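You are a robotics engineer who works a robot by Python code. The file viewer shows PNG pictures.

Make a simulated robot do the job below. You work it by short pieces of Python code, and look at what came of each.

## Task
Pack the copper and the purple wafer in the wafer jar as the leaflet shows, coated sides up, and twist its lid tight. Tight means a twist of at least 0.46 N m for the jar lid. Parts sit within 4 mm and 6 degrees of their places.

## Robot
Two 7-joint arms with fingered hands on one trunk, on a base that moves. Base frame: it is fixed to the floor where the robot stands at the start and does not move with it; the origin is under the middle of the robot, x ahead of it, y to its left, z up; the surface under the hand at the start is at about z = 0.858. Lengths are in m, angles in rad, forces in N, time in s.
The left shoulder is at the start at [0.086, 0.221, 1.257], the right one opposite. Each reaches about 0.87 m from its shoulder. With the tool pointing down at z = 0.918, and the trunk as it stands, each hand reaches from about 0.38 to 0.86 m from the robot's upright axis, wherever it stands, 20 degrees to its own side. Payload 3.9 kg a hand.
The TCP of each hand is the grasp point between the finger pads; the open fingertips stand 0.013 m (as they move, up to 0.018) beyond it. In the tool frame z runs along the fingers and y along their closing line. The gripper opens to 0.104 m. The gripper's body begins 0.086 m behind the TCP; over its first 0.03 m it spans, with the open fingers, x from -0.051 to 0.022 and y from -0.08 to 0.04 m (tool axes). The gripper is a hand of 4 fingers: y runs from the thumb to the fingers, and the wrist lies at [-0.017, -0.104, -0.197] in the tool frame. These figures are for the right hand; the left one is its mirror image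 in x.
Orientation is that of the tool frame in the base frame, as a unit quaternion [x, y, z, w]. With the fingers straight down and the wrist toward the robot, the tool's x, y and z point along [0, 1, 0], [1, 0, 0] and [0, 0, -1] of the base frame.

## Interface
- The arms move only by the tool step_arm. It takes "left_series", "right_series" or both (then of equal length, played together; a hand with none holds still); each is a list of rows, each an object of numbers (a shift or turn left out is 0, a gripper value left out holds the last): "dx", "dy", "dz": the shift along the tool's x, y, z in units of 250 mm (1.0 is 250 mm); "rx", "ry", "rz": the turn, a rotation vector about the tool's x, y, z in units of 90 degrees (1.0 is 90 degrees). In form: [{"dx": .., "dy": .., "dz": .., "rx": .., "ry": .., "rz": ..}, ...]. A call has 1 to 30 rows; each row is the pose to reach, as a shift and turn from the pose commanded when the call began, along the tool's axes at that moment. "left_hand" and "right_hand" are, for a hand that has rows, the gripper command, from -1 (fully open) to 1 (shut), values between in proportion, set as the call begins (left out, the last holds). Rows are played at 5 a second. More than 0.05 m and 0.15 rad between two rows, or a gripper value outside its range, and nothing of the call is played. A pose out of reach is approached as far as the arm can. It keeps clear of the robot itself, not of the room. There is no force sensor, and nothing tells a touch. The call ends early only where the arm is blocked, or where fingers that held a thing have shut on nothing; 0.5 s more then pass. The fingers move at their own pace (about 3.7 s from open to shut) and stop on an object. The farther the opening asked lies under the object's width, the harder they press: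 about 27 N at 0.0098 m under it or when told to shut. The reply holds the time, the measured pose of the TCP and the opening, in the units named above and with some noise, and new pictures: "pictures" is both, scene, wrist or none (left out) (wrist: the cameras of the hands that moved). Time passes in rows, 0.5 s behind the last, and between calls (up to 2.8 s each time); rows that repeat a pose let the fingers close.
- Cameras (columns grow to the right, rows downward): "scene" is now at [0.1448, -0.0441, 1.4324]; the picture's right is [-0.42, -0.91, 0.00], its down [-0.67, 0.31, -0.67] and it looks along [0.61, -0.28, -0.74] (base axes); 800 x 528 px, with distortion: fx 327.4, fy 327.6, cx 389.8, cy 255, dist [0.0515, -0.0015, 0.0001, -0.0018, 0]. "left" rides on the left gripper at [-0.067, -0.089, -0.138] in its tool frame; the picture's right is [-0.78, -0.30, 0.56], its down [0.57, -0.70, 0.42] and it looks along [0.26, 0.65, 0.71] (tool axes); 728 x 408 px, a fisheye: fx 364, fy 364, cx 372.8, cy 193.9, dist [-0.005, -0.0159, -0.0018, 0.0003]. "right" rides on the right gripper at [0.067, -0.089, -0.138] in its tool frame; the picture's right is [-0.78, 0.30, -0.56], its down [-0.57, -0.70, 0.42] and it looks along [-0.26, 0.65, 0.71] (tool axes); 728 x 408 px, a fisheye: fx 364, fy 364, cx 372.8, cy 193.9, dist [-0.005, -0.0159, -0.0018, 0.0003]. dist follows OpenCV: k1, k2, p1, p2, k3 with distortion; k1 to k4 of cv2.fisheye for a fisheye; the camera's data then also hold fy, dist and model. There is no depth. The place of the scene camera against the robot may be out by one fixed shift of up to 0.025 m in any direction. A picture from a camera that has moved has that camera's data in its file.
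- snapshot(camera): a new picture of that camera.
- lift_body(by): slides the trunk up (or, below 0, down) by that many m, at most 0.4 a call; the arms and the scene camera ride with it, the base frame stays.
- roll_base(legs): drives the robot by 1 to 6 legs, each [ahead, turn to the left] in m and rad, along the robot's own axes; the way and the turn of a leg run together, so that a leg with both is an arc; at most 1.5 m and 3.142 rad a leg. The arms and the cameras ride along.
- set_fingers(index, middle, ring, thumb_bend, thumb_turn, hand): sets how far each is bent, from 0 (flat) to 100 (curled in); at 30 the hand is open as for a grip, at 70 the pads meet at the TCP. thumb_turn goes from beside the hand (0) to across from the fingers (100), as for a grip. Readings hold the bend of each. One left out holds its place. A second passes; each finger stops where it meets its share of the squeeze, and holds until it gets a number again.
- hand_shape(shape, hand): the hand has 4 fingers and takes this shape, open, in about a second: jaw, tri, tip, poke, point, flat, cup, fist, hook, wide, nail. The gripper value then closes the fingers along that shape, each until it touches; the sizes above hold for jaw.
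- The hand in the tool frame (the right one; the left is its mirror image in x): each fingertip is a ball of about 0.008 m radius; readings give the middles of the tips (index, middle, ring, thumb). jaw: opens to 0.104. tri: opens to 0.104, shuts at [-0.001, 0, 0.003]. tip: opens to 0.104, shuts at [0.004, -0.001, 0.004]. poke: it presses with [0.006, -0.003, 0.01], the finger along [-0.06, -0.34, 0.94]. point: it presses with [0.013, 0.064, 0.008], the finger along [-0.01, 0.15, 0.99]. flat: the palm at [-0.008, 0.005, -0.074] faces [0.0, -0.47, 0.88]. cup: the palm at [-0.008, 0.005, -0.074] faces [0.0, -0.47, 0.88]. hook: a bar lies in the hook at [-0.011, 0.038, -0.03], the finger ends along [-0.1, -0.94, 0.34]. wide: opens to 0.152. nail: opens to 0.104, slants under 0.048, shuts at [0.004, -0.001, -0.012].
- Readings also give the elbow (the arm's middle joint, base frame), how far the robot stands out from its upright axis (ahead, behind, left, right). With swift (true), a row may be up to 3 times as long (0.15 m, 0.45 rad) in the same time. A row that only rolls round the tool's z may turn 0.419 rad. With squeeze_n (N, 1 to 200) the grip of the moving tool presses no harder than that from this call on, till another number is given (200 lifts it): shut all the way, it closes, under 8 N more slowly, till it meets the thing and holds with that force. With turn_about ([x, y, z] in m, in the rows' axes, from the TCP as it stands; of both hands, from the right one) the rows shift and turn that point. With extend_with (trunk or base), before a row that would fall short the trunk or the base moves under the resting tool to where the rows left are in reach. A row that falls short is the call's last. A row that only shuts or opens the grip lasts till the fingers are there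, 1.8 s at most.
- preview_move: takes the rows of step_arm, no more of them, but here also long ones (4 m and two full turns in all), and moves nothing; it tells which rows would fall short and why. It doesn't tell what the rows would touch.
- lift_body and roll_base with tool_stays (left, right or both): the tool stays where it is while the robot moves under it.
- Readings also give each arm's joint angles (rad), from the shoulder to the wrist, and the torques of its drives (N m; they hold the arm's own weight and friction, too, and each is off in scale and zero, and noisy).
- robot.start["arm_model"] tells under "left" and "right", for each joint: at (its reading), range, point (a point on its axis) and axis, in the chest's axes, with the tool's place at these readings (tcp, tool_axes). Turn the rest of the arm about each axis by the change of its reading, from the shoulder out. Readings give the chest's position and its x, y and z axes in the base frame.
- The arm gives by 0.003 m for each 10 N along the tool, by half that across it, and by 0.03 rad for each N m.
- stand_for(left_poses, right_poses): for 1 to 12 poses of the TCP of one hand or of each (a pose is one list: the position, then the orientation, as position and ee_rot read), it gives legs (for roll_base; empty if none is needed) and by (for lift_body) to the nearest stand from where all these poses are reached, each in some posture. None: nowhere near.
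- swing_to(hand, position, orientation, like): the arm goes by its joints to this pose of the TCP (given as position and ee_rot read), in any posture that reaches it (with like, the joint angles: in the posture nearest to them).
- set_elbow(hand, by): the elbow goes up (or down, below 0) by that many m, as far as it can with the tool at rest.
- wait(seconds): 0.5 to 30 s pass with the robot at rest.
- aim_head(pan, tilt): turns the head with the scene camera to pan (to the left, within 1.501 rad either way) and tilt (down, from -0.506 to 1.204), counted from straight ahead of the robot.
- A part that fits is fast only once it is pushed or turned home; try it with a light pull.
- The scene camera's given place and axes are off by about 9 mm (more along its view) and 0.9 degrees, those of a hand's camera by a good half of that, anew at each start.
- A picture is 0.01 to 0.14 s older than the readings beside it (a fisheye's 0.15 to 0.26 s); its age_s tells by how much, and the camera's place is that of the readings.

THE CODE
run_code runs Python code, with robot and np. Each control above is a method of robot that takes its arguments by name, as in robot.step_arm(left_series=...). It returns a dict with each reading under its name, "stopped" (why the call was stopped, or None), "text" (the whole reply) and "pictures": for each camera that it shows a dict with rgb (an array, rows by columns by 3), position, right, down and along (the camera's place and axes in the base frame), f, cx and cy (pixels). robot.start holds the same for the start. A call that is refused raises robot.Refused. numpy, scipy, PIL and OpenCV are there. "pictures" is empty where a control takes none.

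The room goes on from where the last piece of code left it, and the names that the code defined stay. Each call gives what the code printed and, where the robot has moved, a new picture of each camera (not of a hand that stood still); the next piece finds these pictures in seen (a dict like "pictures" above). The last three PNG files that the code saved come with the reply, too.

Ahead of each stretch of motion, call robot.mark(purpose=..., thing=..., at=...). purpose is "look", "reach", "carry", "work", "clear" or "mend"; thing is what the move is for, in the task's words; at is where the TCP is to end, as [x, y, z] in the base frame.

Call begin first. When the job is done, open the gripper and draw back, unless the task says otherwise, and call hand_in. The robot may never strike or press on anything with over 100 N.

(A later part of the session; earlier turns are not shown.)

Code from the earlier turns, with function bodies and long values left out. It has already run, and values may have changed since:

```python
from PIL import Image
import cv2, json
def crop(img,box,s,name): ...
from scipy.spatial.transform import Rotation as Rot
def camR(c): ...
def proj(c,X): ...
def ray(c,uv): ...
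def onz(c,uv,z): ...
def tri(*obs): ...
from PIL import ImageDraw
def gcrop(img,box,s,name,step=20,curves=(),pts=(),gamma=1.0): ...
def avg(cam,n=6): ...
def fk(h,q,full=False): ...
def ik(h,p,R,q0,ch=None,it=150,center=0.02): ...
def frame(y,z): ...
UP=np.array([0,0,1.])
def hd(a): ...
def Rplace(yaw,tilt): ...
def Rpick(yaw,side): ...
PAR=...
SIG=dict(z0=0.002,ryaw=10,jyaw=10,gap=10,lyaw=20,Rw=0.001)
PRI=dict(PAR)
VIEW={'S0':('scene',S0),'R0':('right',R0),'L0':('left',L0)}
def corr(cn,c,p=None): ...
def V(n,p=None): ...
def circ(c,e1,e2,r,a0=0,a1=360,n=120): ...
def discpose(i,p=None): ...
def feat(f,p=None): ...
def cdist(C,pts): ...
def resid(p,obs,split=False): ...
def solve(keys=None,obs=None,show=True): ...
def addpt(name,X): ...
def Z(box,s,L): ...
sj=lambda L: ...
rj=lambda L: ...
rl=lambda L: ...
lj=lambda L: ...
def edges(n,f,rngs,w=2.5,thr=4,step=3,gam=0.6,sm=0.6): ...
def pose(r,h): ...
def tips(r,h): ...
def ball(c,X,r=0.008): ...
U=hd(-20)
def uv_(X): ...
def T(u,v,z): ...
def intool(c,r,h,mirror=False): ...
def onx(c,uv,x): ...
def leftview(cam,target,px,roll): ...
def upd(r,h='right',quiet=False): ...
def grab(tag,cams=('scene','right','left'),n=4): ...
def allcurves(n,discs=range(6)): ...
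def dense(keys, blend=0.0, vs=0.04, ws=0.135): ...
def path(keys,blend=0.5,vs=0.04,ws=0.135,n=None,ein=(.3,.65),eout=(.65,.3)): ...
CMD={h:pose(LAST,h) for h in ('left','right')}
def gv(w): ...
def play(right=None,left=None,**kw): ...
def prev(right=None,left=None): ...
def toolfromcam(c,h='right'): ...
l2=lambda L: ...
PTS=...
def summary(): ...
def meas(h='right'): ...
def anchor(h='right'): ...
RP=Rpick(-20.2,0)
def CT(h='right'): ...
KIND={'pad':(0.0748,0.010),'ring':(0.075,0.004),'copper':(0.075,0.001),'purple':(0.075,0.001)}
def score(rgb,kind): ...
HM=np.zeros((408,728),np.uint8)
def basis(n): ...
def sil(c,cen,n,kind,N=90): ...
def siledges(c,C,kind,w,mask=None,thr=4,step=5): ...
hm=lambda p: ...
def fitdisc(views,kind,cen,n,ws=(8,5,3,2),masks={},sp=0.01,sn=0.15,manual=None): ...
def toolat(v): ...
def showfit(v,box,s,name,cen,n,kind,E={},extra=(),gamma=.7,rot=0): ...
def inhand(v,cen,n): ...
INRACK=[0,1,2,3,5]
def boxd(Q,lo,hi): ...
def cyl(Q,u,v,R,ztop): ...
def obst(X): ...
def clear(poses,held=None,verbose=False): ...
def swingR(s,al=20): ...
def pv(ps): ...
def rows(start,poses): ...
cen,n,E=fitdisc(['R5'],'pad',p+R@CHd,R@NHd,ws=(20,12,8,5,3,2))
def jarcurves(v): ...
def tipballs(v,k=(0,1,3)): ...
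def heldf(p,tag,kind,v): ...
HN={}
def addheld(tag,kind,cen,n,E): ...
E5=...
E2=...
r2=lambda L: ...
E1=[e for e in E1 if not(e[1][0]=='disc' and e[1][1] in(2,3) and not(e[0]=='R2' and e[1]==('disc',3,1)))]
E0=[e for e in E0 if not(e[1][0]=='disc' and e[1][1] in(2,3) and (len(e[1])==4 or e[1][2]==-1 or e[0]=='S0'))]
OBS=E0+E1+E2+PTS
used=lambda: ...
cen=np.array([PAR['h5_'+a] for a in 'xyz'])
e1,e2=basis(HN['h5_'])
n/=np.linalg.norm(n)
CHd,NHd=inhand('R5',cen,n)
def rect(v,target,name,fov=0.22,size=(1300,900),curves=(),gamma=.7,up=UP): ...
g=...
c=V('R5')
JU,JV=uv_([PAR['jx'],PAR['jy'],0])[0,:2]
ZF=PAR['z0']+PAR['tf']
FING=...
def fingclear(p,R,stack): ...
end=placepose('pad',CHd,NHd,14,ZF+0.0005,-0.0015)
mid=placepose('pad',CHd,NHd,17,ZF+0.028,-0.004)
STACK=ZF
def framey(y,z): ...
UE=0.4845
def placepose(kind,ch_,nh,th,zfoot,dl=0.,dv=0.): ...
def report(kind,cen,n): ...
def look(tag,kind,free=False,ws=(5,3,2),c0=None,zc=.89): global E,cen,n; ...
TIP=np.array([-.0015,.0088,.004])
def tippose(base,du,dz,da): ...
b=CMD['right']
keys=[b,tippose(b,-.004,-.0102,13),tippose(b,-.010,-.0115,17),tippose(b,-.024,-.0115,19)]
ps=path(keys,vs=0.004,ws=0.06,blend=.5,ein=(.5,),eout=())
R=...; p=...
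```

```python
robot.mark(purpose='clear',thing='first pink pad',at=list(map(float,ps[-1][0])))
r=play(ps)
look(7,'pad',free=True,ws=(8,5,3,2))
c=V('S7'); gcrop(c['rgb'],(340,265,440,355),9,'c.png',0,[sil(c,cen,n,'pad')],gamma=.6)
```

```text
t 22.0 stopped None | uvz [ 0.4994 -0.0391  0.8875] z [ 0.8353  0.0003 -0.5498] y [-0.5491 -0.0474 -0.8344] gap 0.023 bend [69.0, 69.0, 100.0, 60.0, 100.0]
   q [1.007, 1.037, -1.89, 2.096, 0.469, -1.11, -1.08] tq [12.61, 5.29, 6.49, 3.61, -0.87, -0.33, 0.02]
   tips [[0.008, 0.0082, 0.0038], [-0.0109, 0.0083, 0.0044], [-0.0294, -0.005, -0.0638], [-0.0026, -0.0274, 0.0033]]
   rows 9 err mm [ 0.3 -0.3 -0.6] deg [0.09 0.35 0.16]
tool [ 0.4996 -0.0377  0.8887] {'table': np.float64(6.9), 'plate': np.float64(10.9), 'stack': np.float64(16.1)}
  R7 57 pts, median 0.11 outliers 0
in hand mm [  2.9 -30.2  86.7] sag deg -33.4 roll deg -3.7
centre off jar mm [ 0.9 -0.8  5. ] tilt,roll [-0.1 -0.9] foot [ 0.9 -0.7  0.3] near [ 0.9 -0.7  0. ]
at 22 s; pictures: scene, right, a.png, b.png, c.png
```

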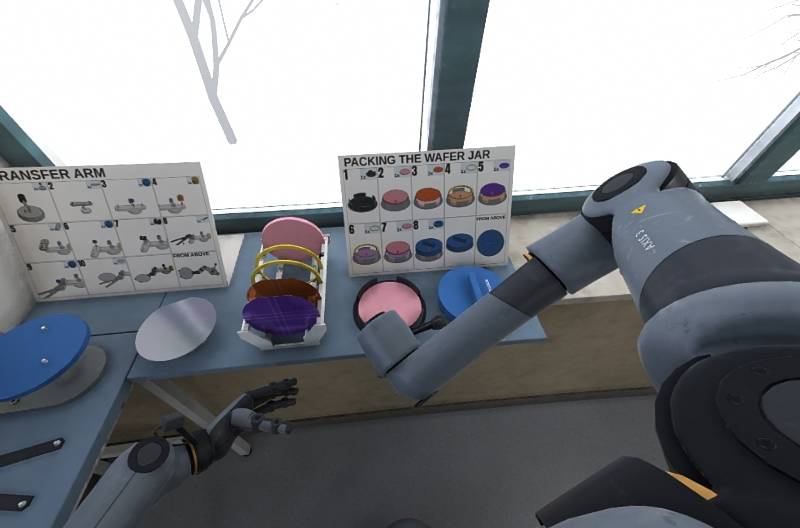

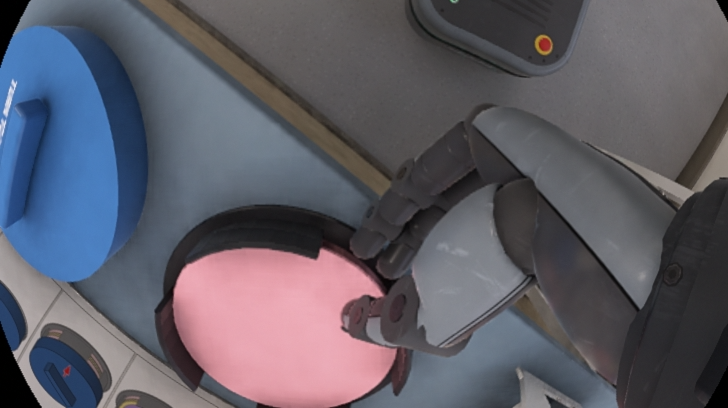

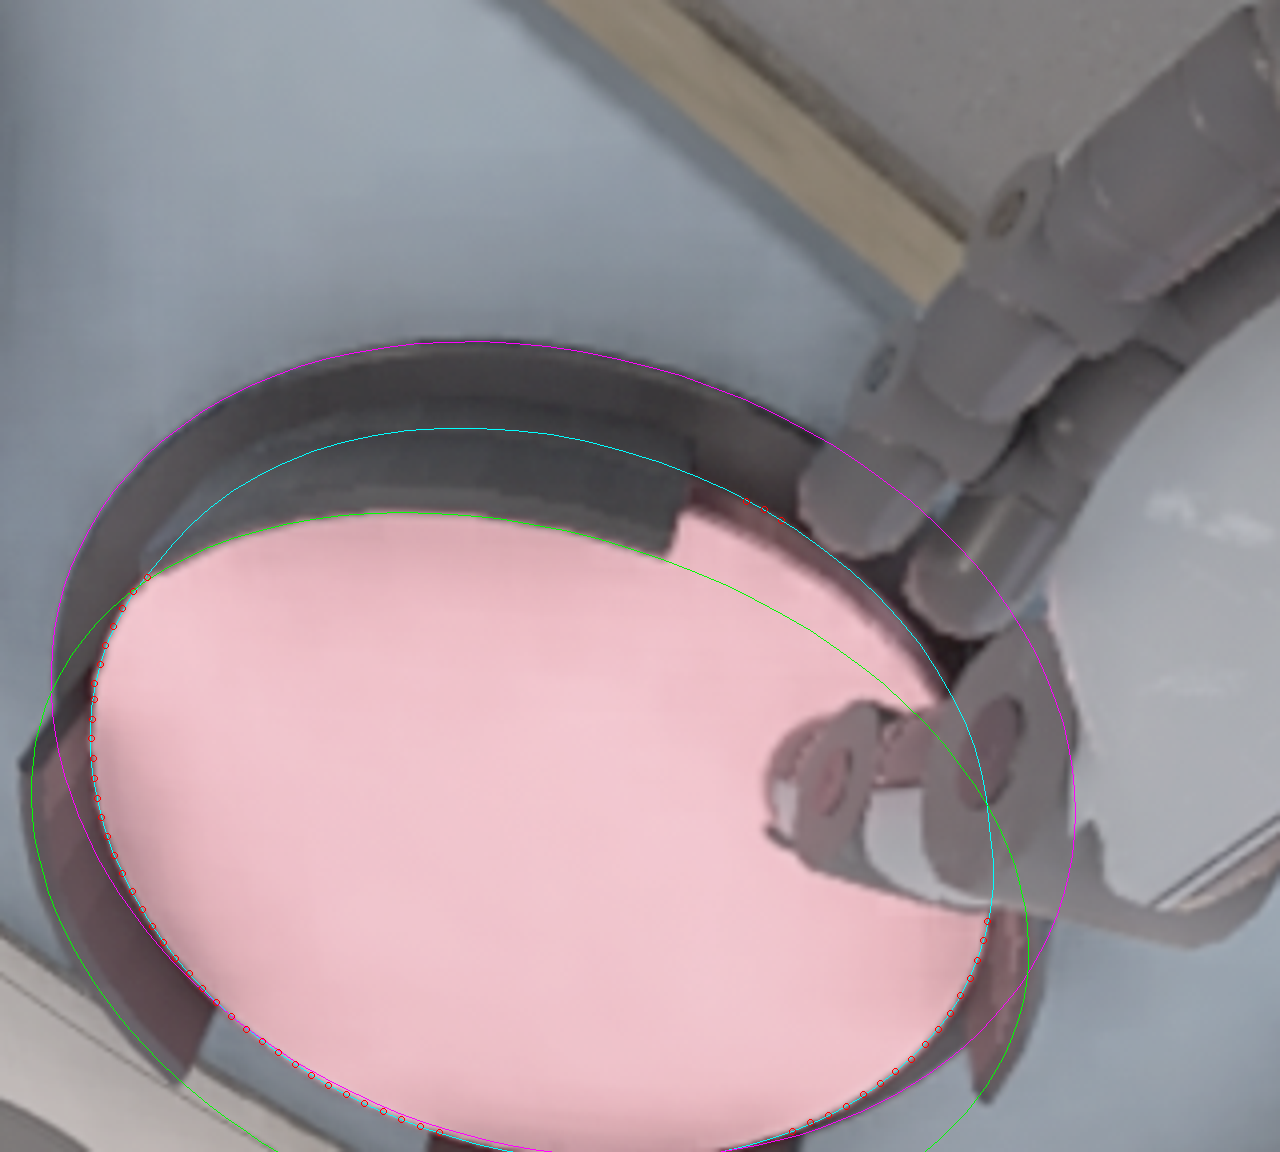

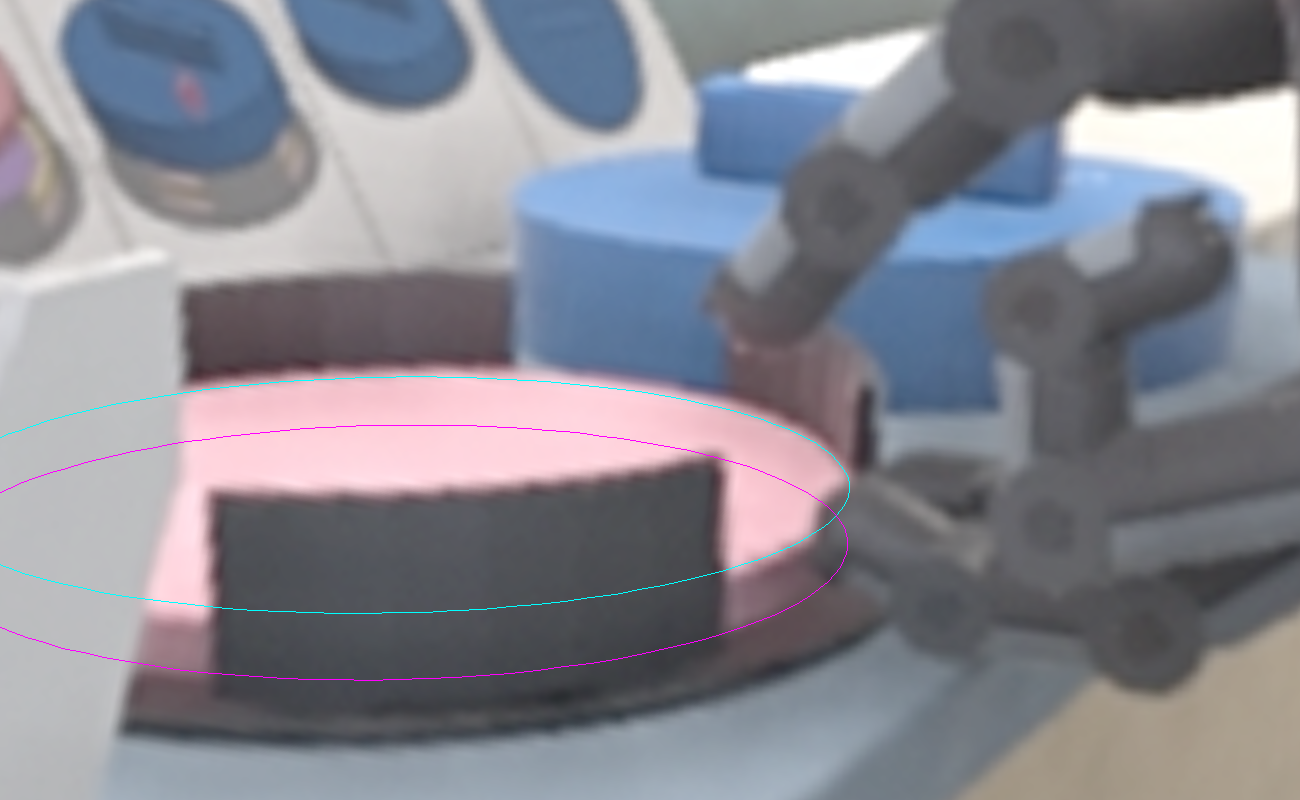

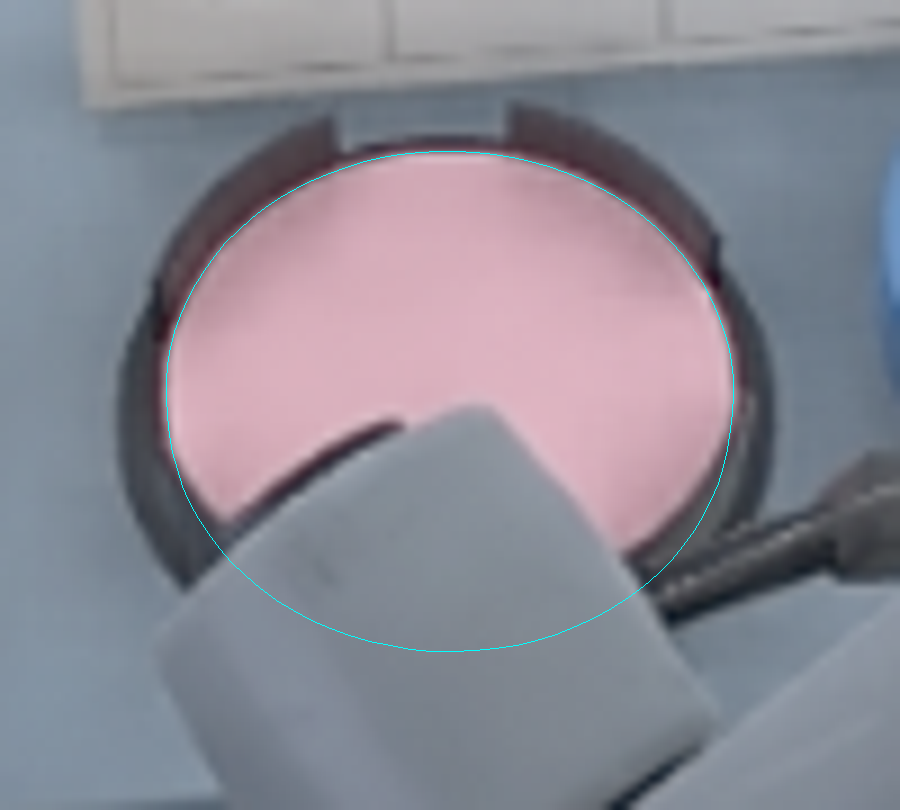

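```python
STACK=ZF+0.0099
def backpath(u,zh=1.04):
    p0,R0_=CMD['right']; rv=Rot.from_matrix(R0_@RP.T).as_rotvec()
    if rv[2]<0: rv=rv*(1-2*np.pi/np.linalg.norm(rv))
    f=lambda s:Rot.from_rotvec(rv*s).as_matrix()@RP
    q=uv_(p0)[0]
    keys=[(p0,R0_),(T(q[0]-.003,q[1],q[2]+.04),f(.97)),(T(.515,-.02,.99),f(.75)),(T(.515+(u-.515)*.45,.07,1.065),f(.42)),(T(u-.003,.17,1.072),f(.08)),(T(u,.187,zh),RP)]
    return path(keys,blend=.9,ws=.145,ein=(.4,.75),eout=(.6,.25))
robot.mark(purpose='reach',thing='copper wafer',at=list(map(float,T(.583,.187,1.01))))
ps=backpath(.583); clear(ps,verbose=True); t1=pv(ps); print(t1)
assert t1=='every row is in reach'
r=play(ps,right_hand=gv(0.020))
grab(8)
c=V('R8'); gcrop(c['rgb'],(120,130,480,408),3.8,'a.png',20,[proj(c,feat(('disc',i,1))) for i in INRACK],gamma=.7)
c=V('S8'); gcrop(c['rgb'],(230,200,440,360),6,'b.png',0,[proj(c,feat(('disc',i,1))) for i in INRACK]+[sil(c,cen,n,'pad')],gamma=.7)
print(uv_(toolat('R8')[0]))
```

```text
0 [ 0.498 -0.038  0.903] {'rack': 98, 'table': 24, 'discs': 124, 'leaflet': 182, 'jar': -5, 'lid': 116, 'left': 98}
1 [ 0.499 -0.037  0.926] {'rack': 93, 'table': 47, 'discs': 115, 'leaflet': 188, 'jar': 15, 'lid': 118, 'left': 102}
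2 [ 0.501 -0.034  0.944] {'rack': 84, 'table': 63, 'discs': 105, 'leaflet': 192, 'jar': 33, 'lid': 123, 'left': 106}
3 [ 0.505 -0.03   0.957] {'rack': 77, 'table': 76, 'discs': 96, 'leaflet': 195, 'jar': 46, 'lid': 128, 'left': 111}
4 [ 0.509 -0.026  0.97 ] {'rack': 74, 'table': 88, 'discs': 88, 'leaflet': 197, 'jar': 58, 'lid': 134, 'left': 118}
5 [ 0.513 -0.021  0.982] {'rack': 74, 'table': 101, 'discs': 83, 'leaflet': 199, 'jar': 70, 'lid': 142, 'left': 124}
6 [ 0.516 -0.014  0.993] {'rack': 76, 'table': 114, 'discs': 77, 'leaflet': 200, 'jar': 81, 'lid': 152, 'left': 129}
7 [ 0.52  -0.004  1.003] {'rack': 79, 'table': 124, 'discs': 71, 'leaflet': 201, 'jar': 92, 'lid': 164, 'left': 131}
8 [0.524 0.008 1.013] {'rack': 78, 'table': 134, 'discs': 67, 'leaflet': 202, 'jar': 102, 'lid': 178, 'left': 133}
9 [0.529 0.02  1.023] {'rack': 80, 'table': 144, 'discs': 65, 'leaflet': 203, 'jar': 112, 'lid': 192, 'left': 138}
10 [0.533 0.032 1.033] {'rack': 86, 'table': 154, 'discs': 60, 'leaflet': 204, 'jar': 122, 'lid': 206, 'left': 145}
11 [0.537 0.044 1.043] {'rack': 95, 'table': 164, 'discs': 57, 'leaflet': 203, 'jar': 132, 'lid': 221, 'left': 154}
12 [0.541 0.056 1.053] {'rack': 100, 'table': 173, 'discs': 58, 'leaflet': 202, 'jar': 143, 'lid': 235, 'left': 164}
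13 [0.545 0.068 1.06 ] {'rack': 104, 'table': 181, 'discs': 60, 'leaflet': 201, 'jar': 152, 'lid': 249, 'left': 173}
14 [0.549 0.08  1.065] {'rack': 106, 'table': 186, 'discs': 61, 'leaflet': 198, 'jar': 158, 'lid': 261, 'left': 174}
15 [0.553 0.093 1.067] {'rack': 106, 'table': 187, 'discs': 59, 'leaflet': 195, 'jar': 163, 'lid': 272, 'left': 174}
16 [0.558 0.106 1.067] {'rack': 107, 'table': 188, 'discs': 53, 'leaflet': 193, 'jar': 167, 'lid': 283, 'left': 174}
17 [0.562 0.118 1.068] {'rack': 108, 'table': 189, 'discs': 47, 'leaflet': 191, 'jar': 173, 'lid': 294, 'left': 174}
18 [0.567 0.131 1.069] {'rack': 109, 'table': 190, 'discs': 41, 'leaflet': 190, 'jar': 179, 'lid': 306, 'left': 175}
19 [0.571 0.144 1.07 ] {'rack': 110, 'table': 191, 'discs': 37, 'leaflet': 190, 'jar': 185, 'lid': 317, 'left': 177}
20 [0.575 0.157 1.07 ] {'rack': 109, 'table': 191, 'discs': 32, 'leaflet': 190, 'jar': 191, 'lid': 328, 'left': 179}
21 [0.579 0.169 1.065] {'rack': 105, 'table': 186, 'discs': 25, 'leaflet': 189, 'jar': 194, 'lid': 334, 'left': 177}
22 [0.581 0.179 1.054] {'rack': 93, 'table': 175, 'discs': 13, 'leaflet': 186, 'jar': 191, 'lid': 332, 'left': 171}
23 [0.583 0.185 1.044] {'rack': 84, 'table': 165, 'discs': 3, 'leaflet': 184, 'jar': 188, 'lid': 329, 'left': 165}
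24 [0.583 0.187 1.04 ] {'rack': 80, 'table': 161, 'discs': 0, 'leaflet': 183, 'jar': 186, 'lid': 328, 'left': 162}
clearance mm,row {'rack': (74, 4), 'table': (24, 0), 'discs': (0, 24), 'leaflet': (182, 0), 'jar': (-5, 0), 'lid': (116, 0), 'left': (98, 0)} rows 25
every row is in reach
t 27.4 stopped None | uvz [0.5832 0.187  1.0403] z [-0.0028 -0.0005 -1.    ] y [ 1.     -0.0091 -0.0028] gap 0.0203 bend [62.0, 62.0, 95.0, 62.0, 100.0]
   q [0.932, 0.506, -1.127, 1.663, 0.407, -1.59, 1.581] tq [17.47, 1.82, 8.62, 4.02, -1.51, 0.11, 0.06]
   tips [[0.008, 0.0177, 0.0043], [-0.0111, 0.0177, 0.0039], [-0.0294, -0.0068, -0.0542], [-0.0004, -0.0197, 0.0024]]
   rows 25 err mm [ 0.2 -0.   0.3] deg [-0.03  0.16 -0.32]
[[0.5841 0.1882 1.0393]]
at 27 s; pictures: scene, right, a.png, b.png
```

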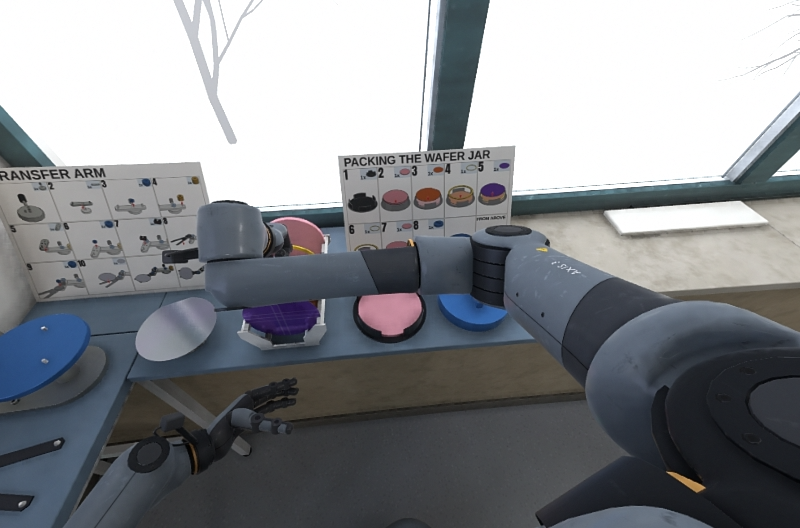

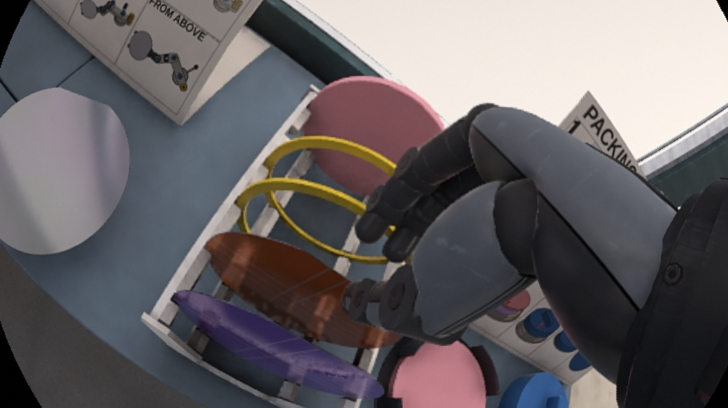

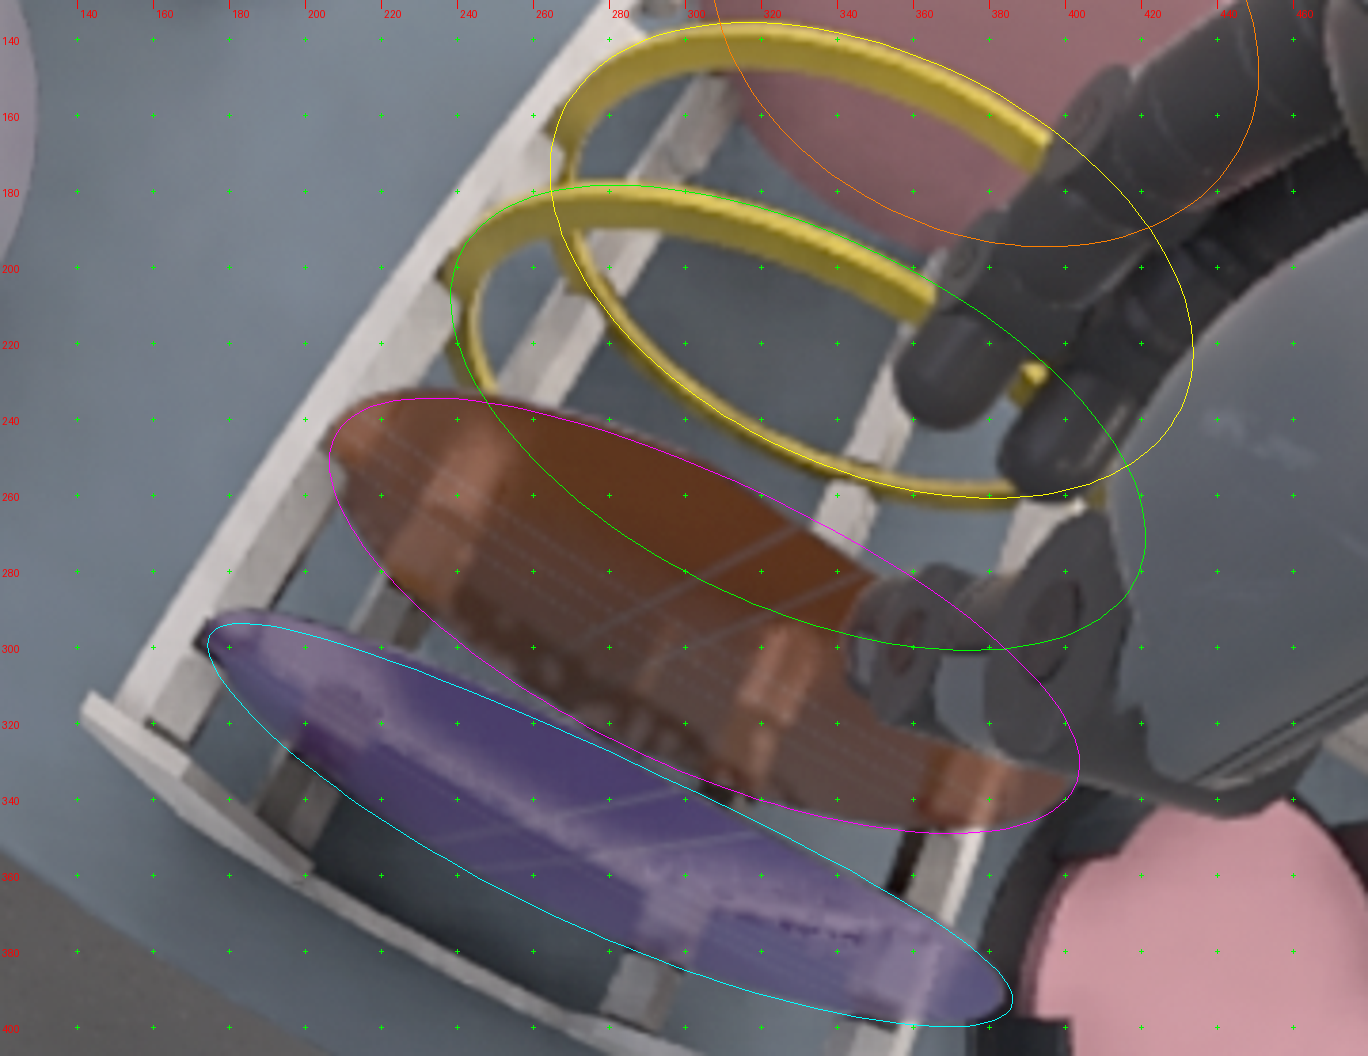

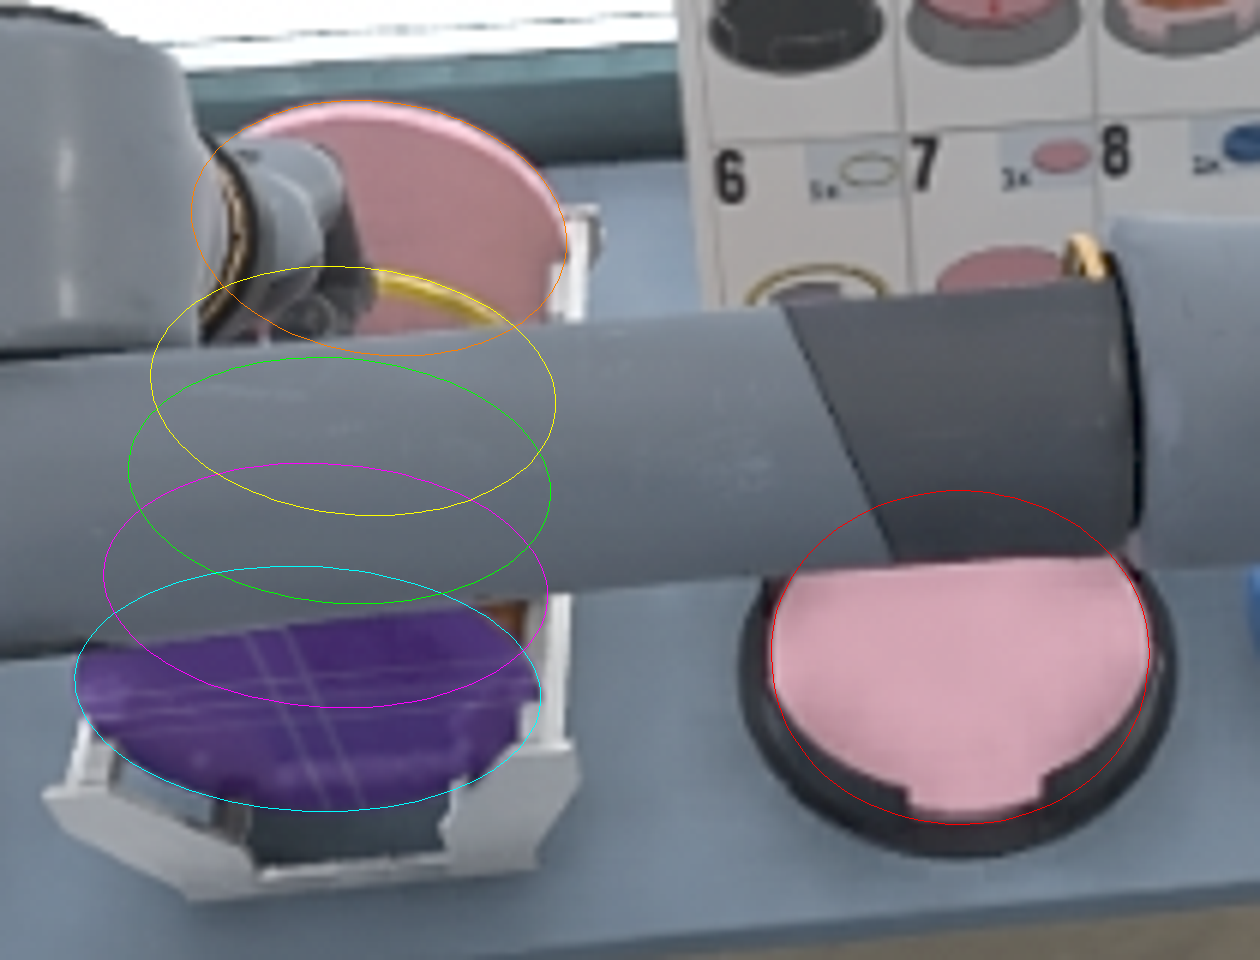

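```python
E3=[edges('R8',('disc',1,1),[(24,85),(110,140),(170,200),(220,245)],w=4),edges('R8',('disc',0,1),[(24,85),(110,140),(170,200),(220,245),(-85,-24)],w=5),
    edges('R8',('disc',2,1),[(10,80)],w=3),edges('R8',('disc',3,1),[(10,80)],w=2.5),edges('R8',('disc',5,1),[(-10,75)],w=3),edges('R8',('disc',2,-1,1),[(12,60)],w=4),edges('R8',('disc',3,-1,1),[(10,60)],w=4),edges('R8',('disc',3,1,1),[(120,220)],w=2.5),edges('R8',('disc',3,-1),[(160,200)],w=2.5),
    edges('R8',('floor',0),[(105,135)],w=4)]
for j in range(3): SIG['R8_%d'%j]=0.0008
SIG['tr']=0.002
for i in range(6): PRI['dz%d'%i]=0.9457; SIG['dz%d'%i]=0.001
OBS=E0+E1+E2+[e for e in E3 if len(e[2])]+PTS
solve(used()); summary()
for o,r in zip(OBS,resid(PAR,OBS,True)): 
    if o[0]=='R8': print(o[0],o[1][-3:],len(r),r.mean().round(2),r.std().round(2))
print([round(PAR['R8_%d'%j],4) for j in range(6)])
def indisc(v,i,uv):
    c=V(v); cc,nn,w,vv=discpose(i); r=ray(c,uv); X=c['position']+r*(((cc-c['position'])@nn)/(r@nn))[:,None]; return np.c_[(X-cc)@vv,(X-cc)@w,X[:,2]]
print(indisc('S0',1,Z((205,170),7,[(300,521),(380,517),(450,512)])),indisc('S0',0,Z((205,170),7,[(270,647),(340,642),(420,636)])))
print(indisc('L0',1,Z((470,0),4,[(420,652),(480,633),(560,608)])),indisc('R8',1,Z((120,130),3.8,[(740,483),(800,523),(865,570)])))
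c=V('R8'); gcrop(c['rgb'],(160,120,440,408),4.5,'a.png',0,[proj(c,feat(o[1])) for o in OBS if o[0]=='R8'],gamma=.7)
def faceon(v,i,name,s=6000):
    c=V(v); cc,nn,w,vv=discpose(i); g=np.arange(-.085,.085,1/s); A,B=np.meshgrid(g,g[:len(g)//2]); m=proj(c,cc-np.outer(A.ravel(),vv)-np.outer(B.ravel(),w)).reshape(*A.shape,2).astype(np.float32)
    im=cv2.remap(c['rgb'],m[...,0],m[...,1],cv2.INTER_CUBIC); cv2.circle(im,(int(.085*s),)*2,int(.075*s),(0,255,255)); cv2.line(im,(0,int((.085-.0693)*s)),(2000,int((.085-.0693)*s)),(0,255,0)); return im
Image.fromarray(np.vstack([faceon('S0',1,0),faceon('L0',1,0)])).save('b.png')
```

```text
cost 140.8 n 1947
z0 0.8588(0.0005); rx 0.5701(0.0007); ry -0.0089(0.0005); ryaw -20.4335(0.1024); pitch 0.0441(0.0002); Rw 0.0750(0.0002); Rp 0.0746(0.0003); Rr 0.0744(0.0003); Rri 0.0667(0.0007); tp 0.0095(0.0002); tr 0.0035(0.0008); jx 0.5392(0.0005); jy -0.2372(0.0004); Rf 0.0876(0.0002); tf 0.0026(0.0006); Ri 0.0770(0.0005); tw 0.0022(0.0007); hw 0.0323(0.0009); jyaw -20.2063(0.2519); gap 18.1768(0.2262); lx 0.4766(0.0006); ly -0.4297(0.0006); Rl 0.0845(0.0003); hl 0.0323(0.0006); lyaw -20.3927(1.2491); bl 0.0430(0.0011); bw 0.0076(0.0009); bh 0.0223(0.0016); dz0 0.9455(0.0005); du0 0.0003(0.0004); dv0 0.0000(0.0003); ln0 0.5731(0.1511); dz1 0.9445(0.0006); du1 -0.0003(0.0003); dv1 -0.0000(0.0003); ln1 -0.2902(0.1810); dz2 0.9459(0.0008); du2 0.0000(0.0004); dv2 -0.0002(0.0003); ln2 -0.0798(0.5919); dz3 0.9465(0.0005); du3 -0.0003(0.0003); dv3 -0.0002(0.0003); ln3 -0.4017(0.2552); dz4 0.9455(0.0005); du4 0.0003(0.0004); dv4 0.0001(0.0003); ln4 -0.0088(0.2497); dz5 0.9454(0.0006); du5 -0.0000(0.0004); dv5 0.0003(0.0003); ln5 0.1323(0.4933); scene0 0.0059(0.0027); scene1 -0.0010(0.0022); scene2 0.0065(0.0013); scene3 0.0037(0.0031); scene4 0.0071(0.0037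); scene5 0.0113(0.0017); right0 0.0001(0.0006); right1 0.0007(0.0007); right2 -0.0016(0.0009); right3 0.0012(0.0021); right4 0.0045(0.0019); right5 -0.0028(0.0014); left0 -0.0044(0.0008); left1 -0.0027(0.0010); left2 0.0016(0.0008); left3 -0.0044(0.0018); left4 0.0119(0.0020); left5 -0.0028(0.0021)
jar [[ 0.5878 -0.0385  0.    ]] lid [[ 0.5949 -0.2408  0.    ]]
disc tops
 [[0.5398 0.1867 1.0205]
 [0.5821 0.1863 1.0195]
 [0.6268 0.1858 1.0203]
 [0.6701 0.1855 1.0209]
 [0.7153 0.1854 1.0201]
 [0.7592 0.1853 1.0201]]
R8 ('disc', 1, 1) 52 0.14 1.03
R8 ('disc', 0, 1) 68 0.11 0.59
R8 ('disc', 2, 1) 21 -0.21 0.87
R8 ('disc', 3, 1) 23 -0.06 0.71
R8 ('disc', 5, 1) 29 -0.09 0.86
R8 (2, -1, 1) 17 0.06 0.48
R8 (3, -1, 1) 17 -0.15 0.59
R8 (3, 1, 1) 32 -0.02 0.66
R8 ('floor', 0) 2 -0.16 1.57
[np.float64(0.0008), np.float64(0.0006), np.float64(-0.0015), np.float64(0.0012), np.float64(0.0002), np.float64(-0.0011)]
[[ 0.0235  0.0702  1.0146]
 [ 0.0044  0.0698  1.0142]
 [-0.0126  0.07    1.0144]] [[ 0.022   0.0696  1.015 ]
 [ 0.006   0.0696  1.0151]
 [-0.0124  0.0698  1.0153]]
[[ 0.0182  0.0689  1.0133]
 [ 0.0049  0.0685  1.0129]
 [-0.0131  0.0677  1.0121]] [[0.0232 0.0712 1.0156]
 [0.0128 0.071  1.0154]
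 [0.0004 0.0696 1.014 ]]
at 27 s; pictures: a.png, b.png
```

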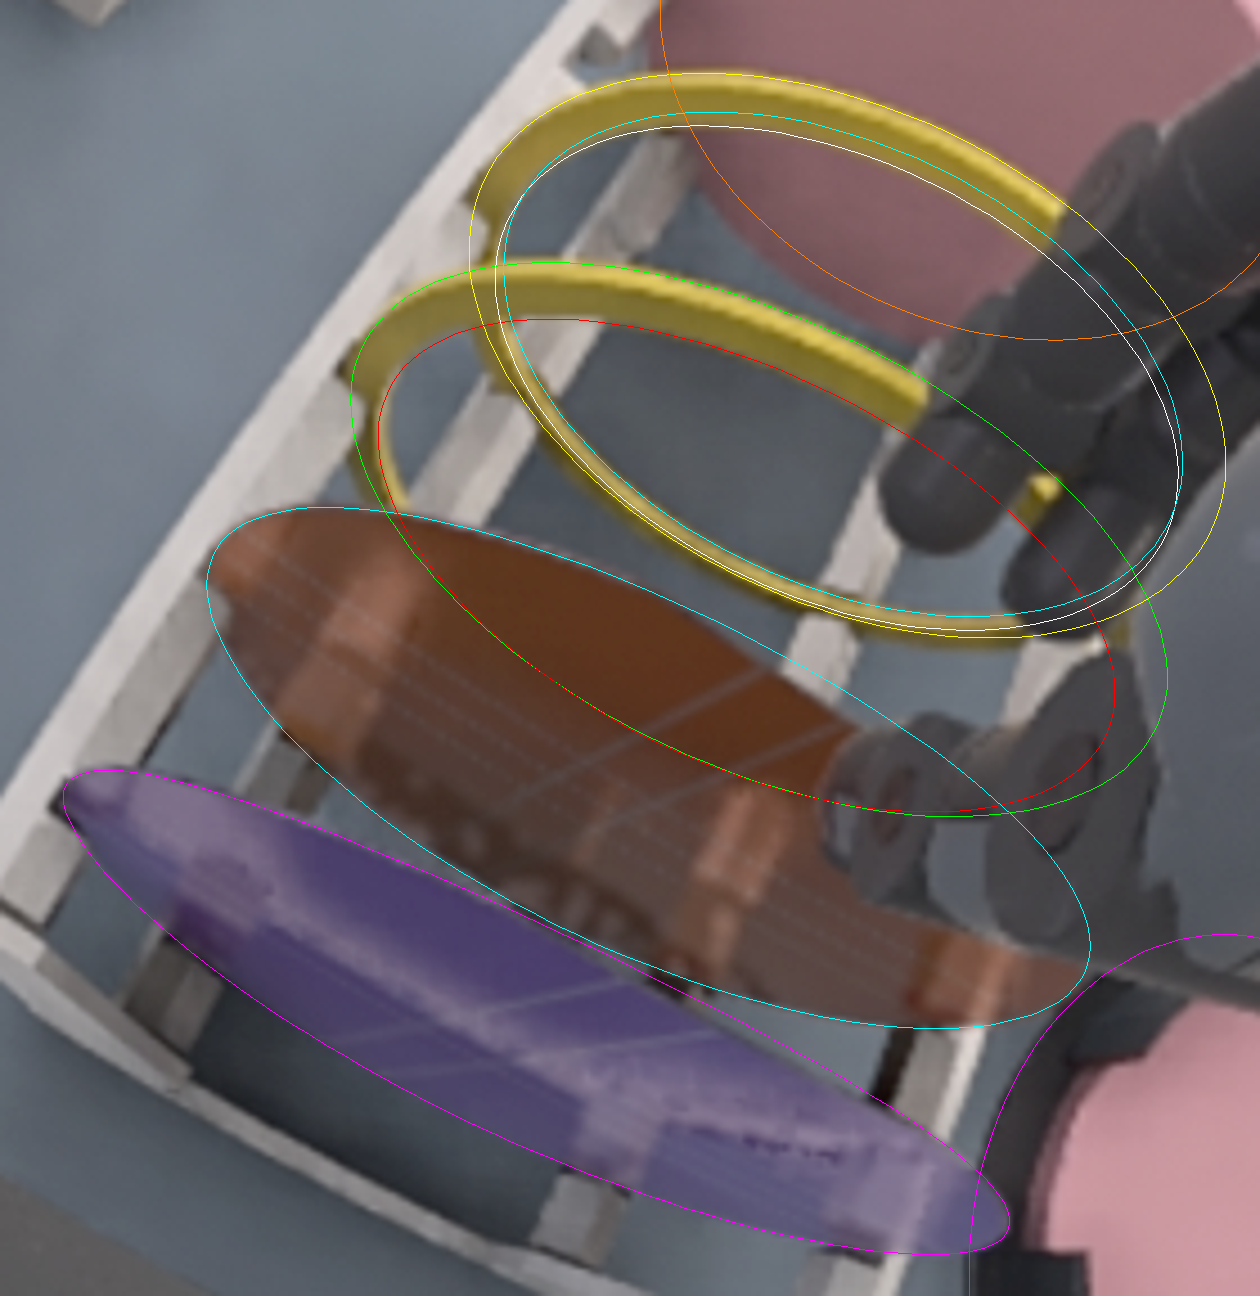

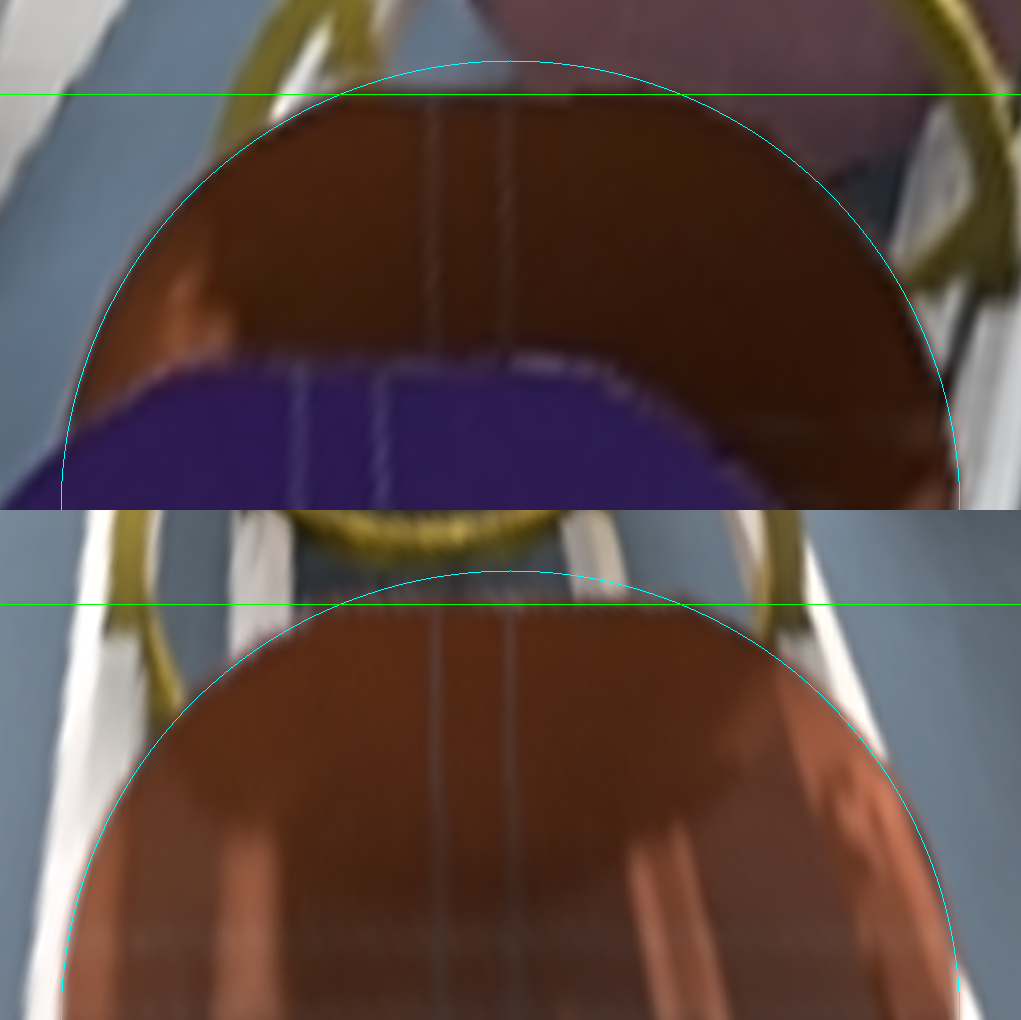

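```python
RP=Rpick(-20.3,0)
print(uv_(CMD['right'][0]))
r=play(path([CMD['right'],(T(.5829,.1868,1.009),RP)],vs=0.02))
print(uv_(meas()[0]))
r=play([CMD['right']]*1,right_hand=1.0,squeeze_n=8)
print(uv_(meas()[0]))
grab(9,('right',))
c=V('R9'); gcrop(c['rgb'],(120,120,460,400),4,'a.png',0,[proj(c,feat(('disc',1,1)))]+tipballs('R9'),gamma=.7)
```

```text
[[0.583 0.187 1.04 ]]
t 28.6 stopped None | uvz [0.5836 0.1856 1.009 ] z [-0.0039 -0.0021 -1.    ] y [ 1.     -0.0063 -0.0039] gap 0.0203 bend [62.0, 62.0, 95.0, 62.0, 100.0]
   q [0.911, 0.497, -1.178, 1.616, 0.38, -1.527, 1.611] tq [16.37, 1.68, 8.46, 4.21, -1.58, 0.04, 0.16]
   tips [[0.008, 0.0177, 0.0043], [-0.0111, 0.0177, 0.0039], [-0.0294, -0.0068, -0.0542], [-0.0004, -0.0197, 0.0024]]
   rows 4 err mm [ 0.7 -1.2  0. ] deg [-0.12  0.23 -0.06]
[[0.5831 0.1874 1.009 ]]
t 29.9 stopped None | uvz [0.5838 0.1856 1.0089] z [-0.0039 -0.0021 -1.    ] y [ 1.     -0.0063 -0.0039] gap 0.0 bend [71.0, 70.0, 95.0, 69.0, 100.0]
   q [0.911, 0.497, -1.178, 1.616, 0.38, -1.527, 1.609] tq [16.77, 1.9, 8.58, 4.16, -1.58, 0.1, 0.14]
   tips [[0.0077, 0.006, 0.0044], [-0.0106, 0.0065, 0.0045], [-0.0294, -0.0068, -0.0542], [0.0001, -0.0088, 0.003]]
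   rows 1 err mm [ 0.9 -1.2 -0.1] deg [-0.12  0.23 -0.06]
[[0.5833 0.1874 1.0089]]
at 30 s; pictures: scene, right, a.png
```

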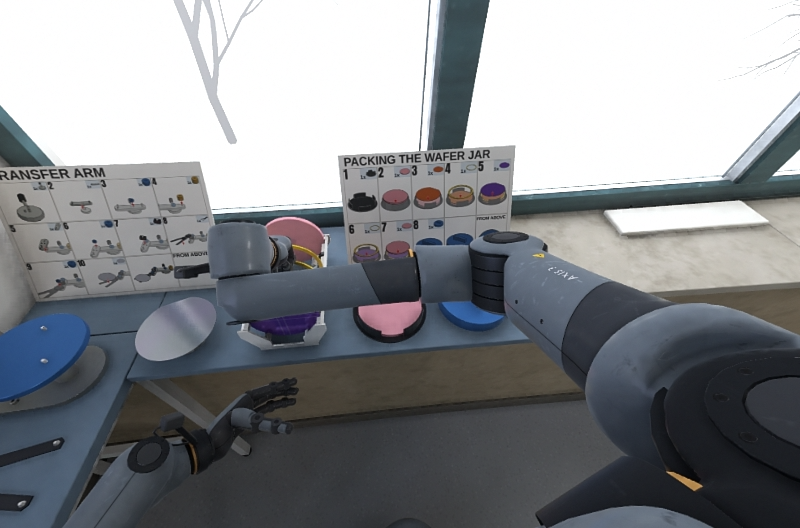

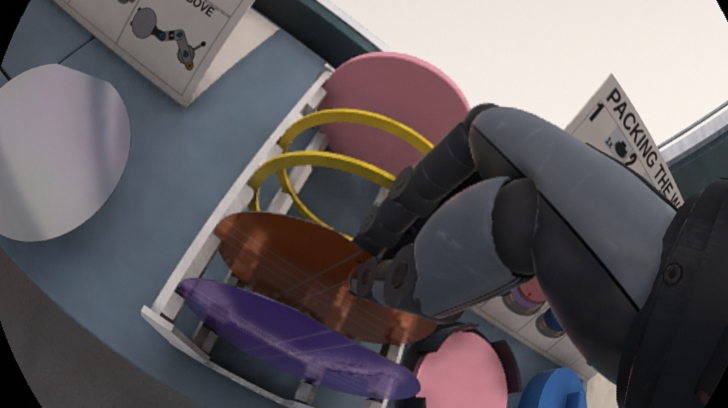

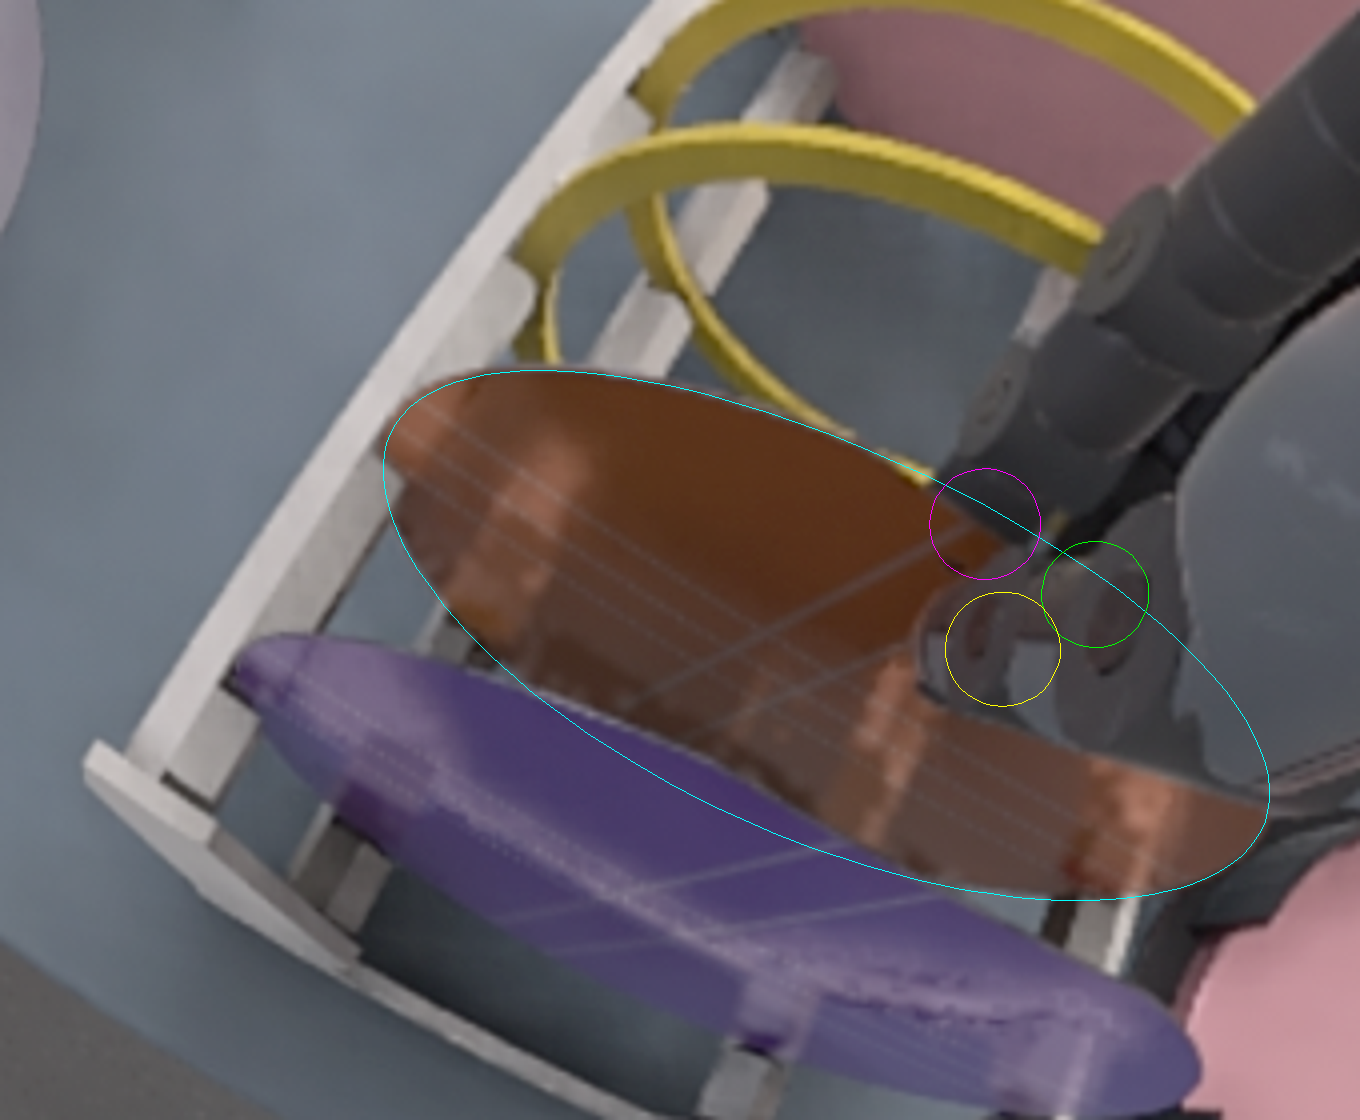

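```python
robot.mark(purpose='carry',thing='copper wafer',at=list(map(float,T(.524,JV,.898))))
KIND['copper']=KIND['purple']=(0.075,0.0005)
def lift(tag,kind,c0,ws=(8,5,3,2)):
    global CHd,NHd,cen,n,E
    p0=CMD['right'][0]
    r=play(path([CMD['right'],(p0+UP*0.095,RP)],vs=0.025,ein=(.12,.25,.5,.75),eout=(.6,)))
    grab(tag); v='R%s'%tag; p,R=toolat(v); cen,n,E=fitdisc([v],kind,p+R@c0,R[:,1],ws=ws); CHd,NHd=inhand(v,cen,n)
    showfit(v,(160,150,470,408),4,'a.png',cen,n,kind,E)
HM0=HM.copy()
def setmask(wafer):
    HM[:]=HM0
    if wafer: HM[205:270,300:420]=1
setmask(True)
lift(10,'copper',np.array([0,-0.0015,0.064]))
INRACK=[0,2,3,5]
def outpath(al=16,zend=0.982):
    q=uv_(CMD['right'][0])[0]; u=q[0]
    keys=[CMD['right'],(T(u,.16,1.175),swingR(0.02,al)),(T(.53+(u-.53)*.8,.06,1.17),swingR(.25,al)),(T(.53+(u-.53)*.38,-.03,1.10),swingR(.55,al)),(T(.53+(u-.53)*.08,-.05,1.03),swingR(.8,al)),(T(.522,JV,zend),swingR(1,al))]
    return path(keys,blend=1.0)
ps=outpath(12); clear(ps,(CHd,NHd)); print(pv(ps))
```

```text
t 31.8 stopped None | uvz [0.583  0.1877 1.1035] z [-0.0039 -0.0021 -1.    ] y [ 1.     -0.0063 -0.0039] gap 0.0 bend [71.0, 71.0, 100.0, 70.0, 100.0]
   q [1.007, 0.536, -1.054, 1.744, 0.492, -1.703, 1.546] tq [17.39, 2.05, 8.95, 3.47, -1.52, -0.01, 0.11]
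   tips [[0.0067, 0.0063, 0.003], [-0.0104, 0.0051, 0.0031], [-0.0304, -0.0046, -0.0644], [0.0002, -0.0073, 0.0021]]
   rows 7 err mm [ 0.1  0.9 -0.5] deg [-0.12  0.23 -0.06]
  R10 64 pts, median 0.1 outliers 0
in hand mm [-2.  -2.2 62.5] sag deg -1.5 roll deg -3.9
clearance mm,row {'rack': (32, 0), 'table': (85, 26), 'discs': (32, 0), 'leaflet': (74, 25), 'jar': (54, 26), 'lid': (59, 22), 'left': (127, 26)} rows 27
every row is in reach
at 32 s; pictures: scene, right, a.png
```

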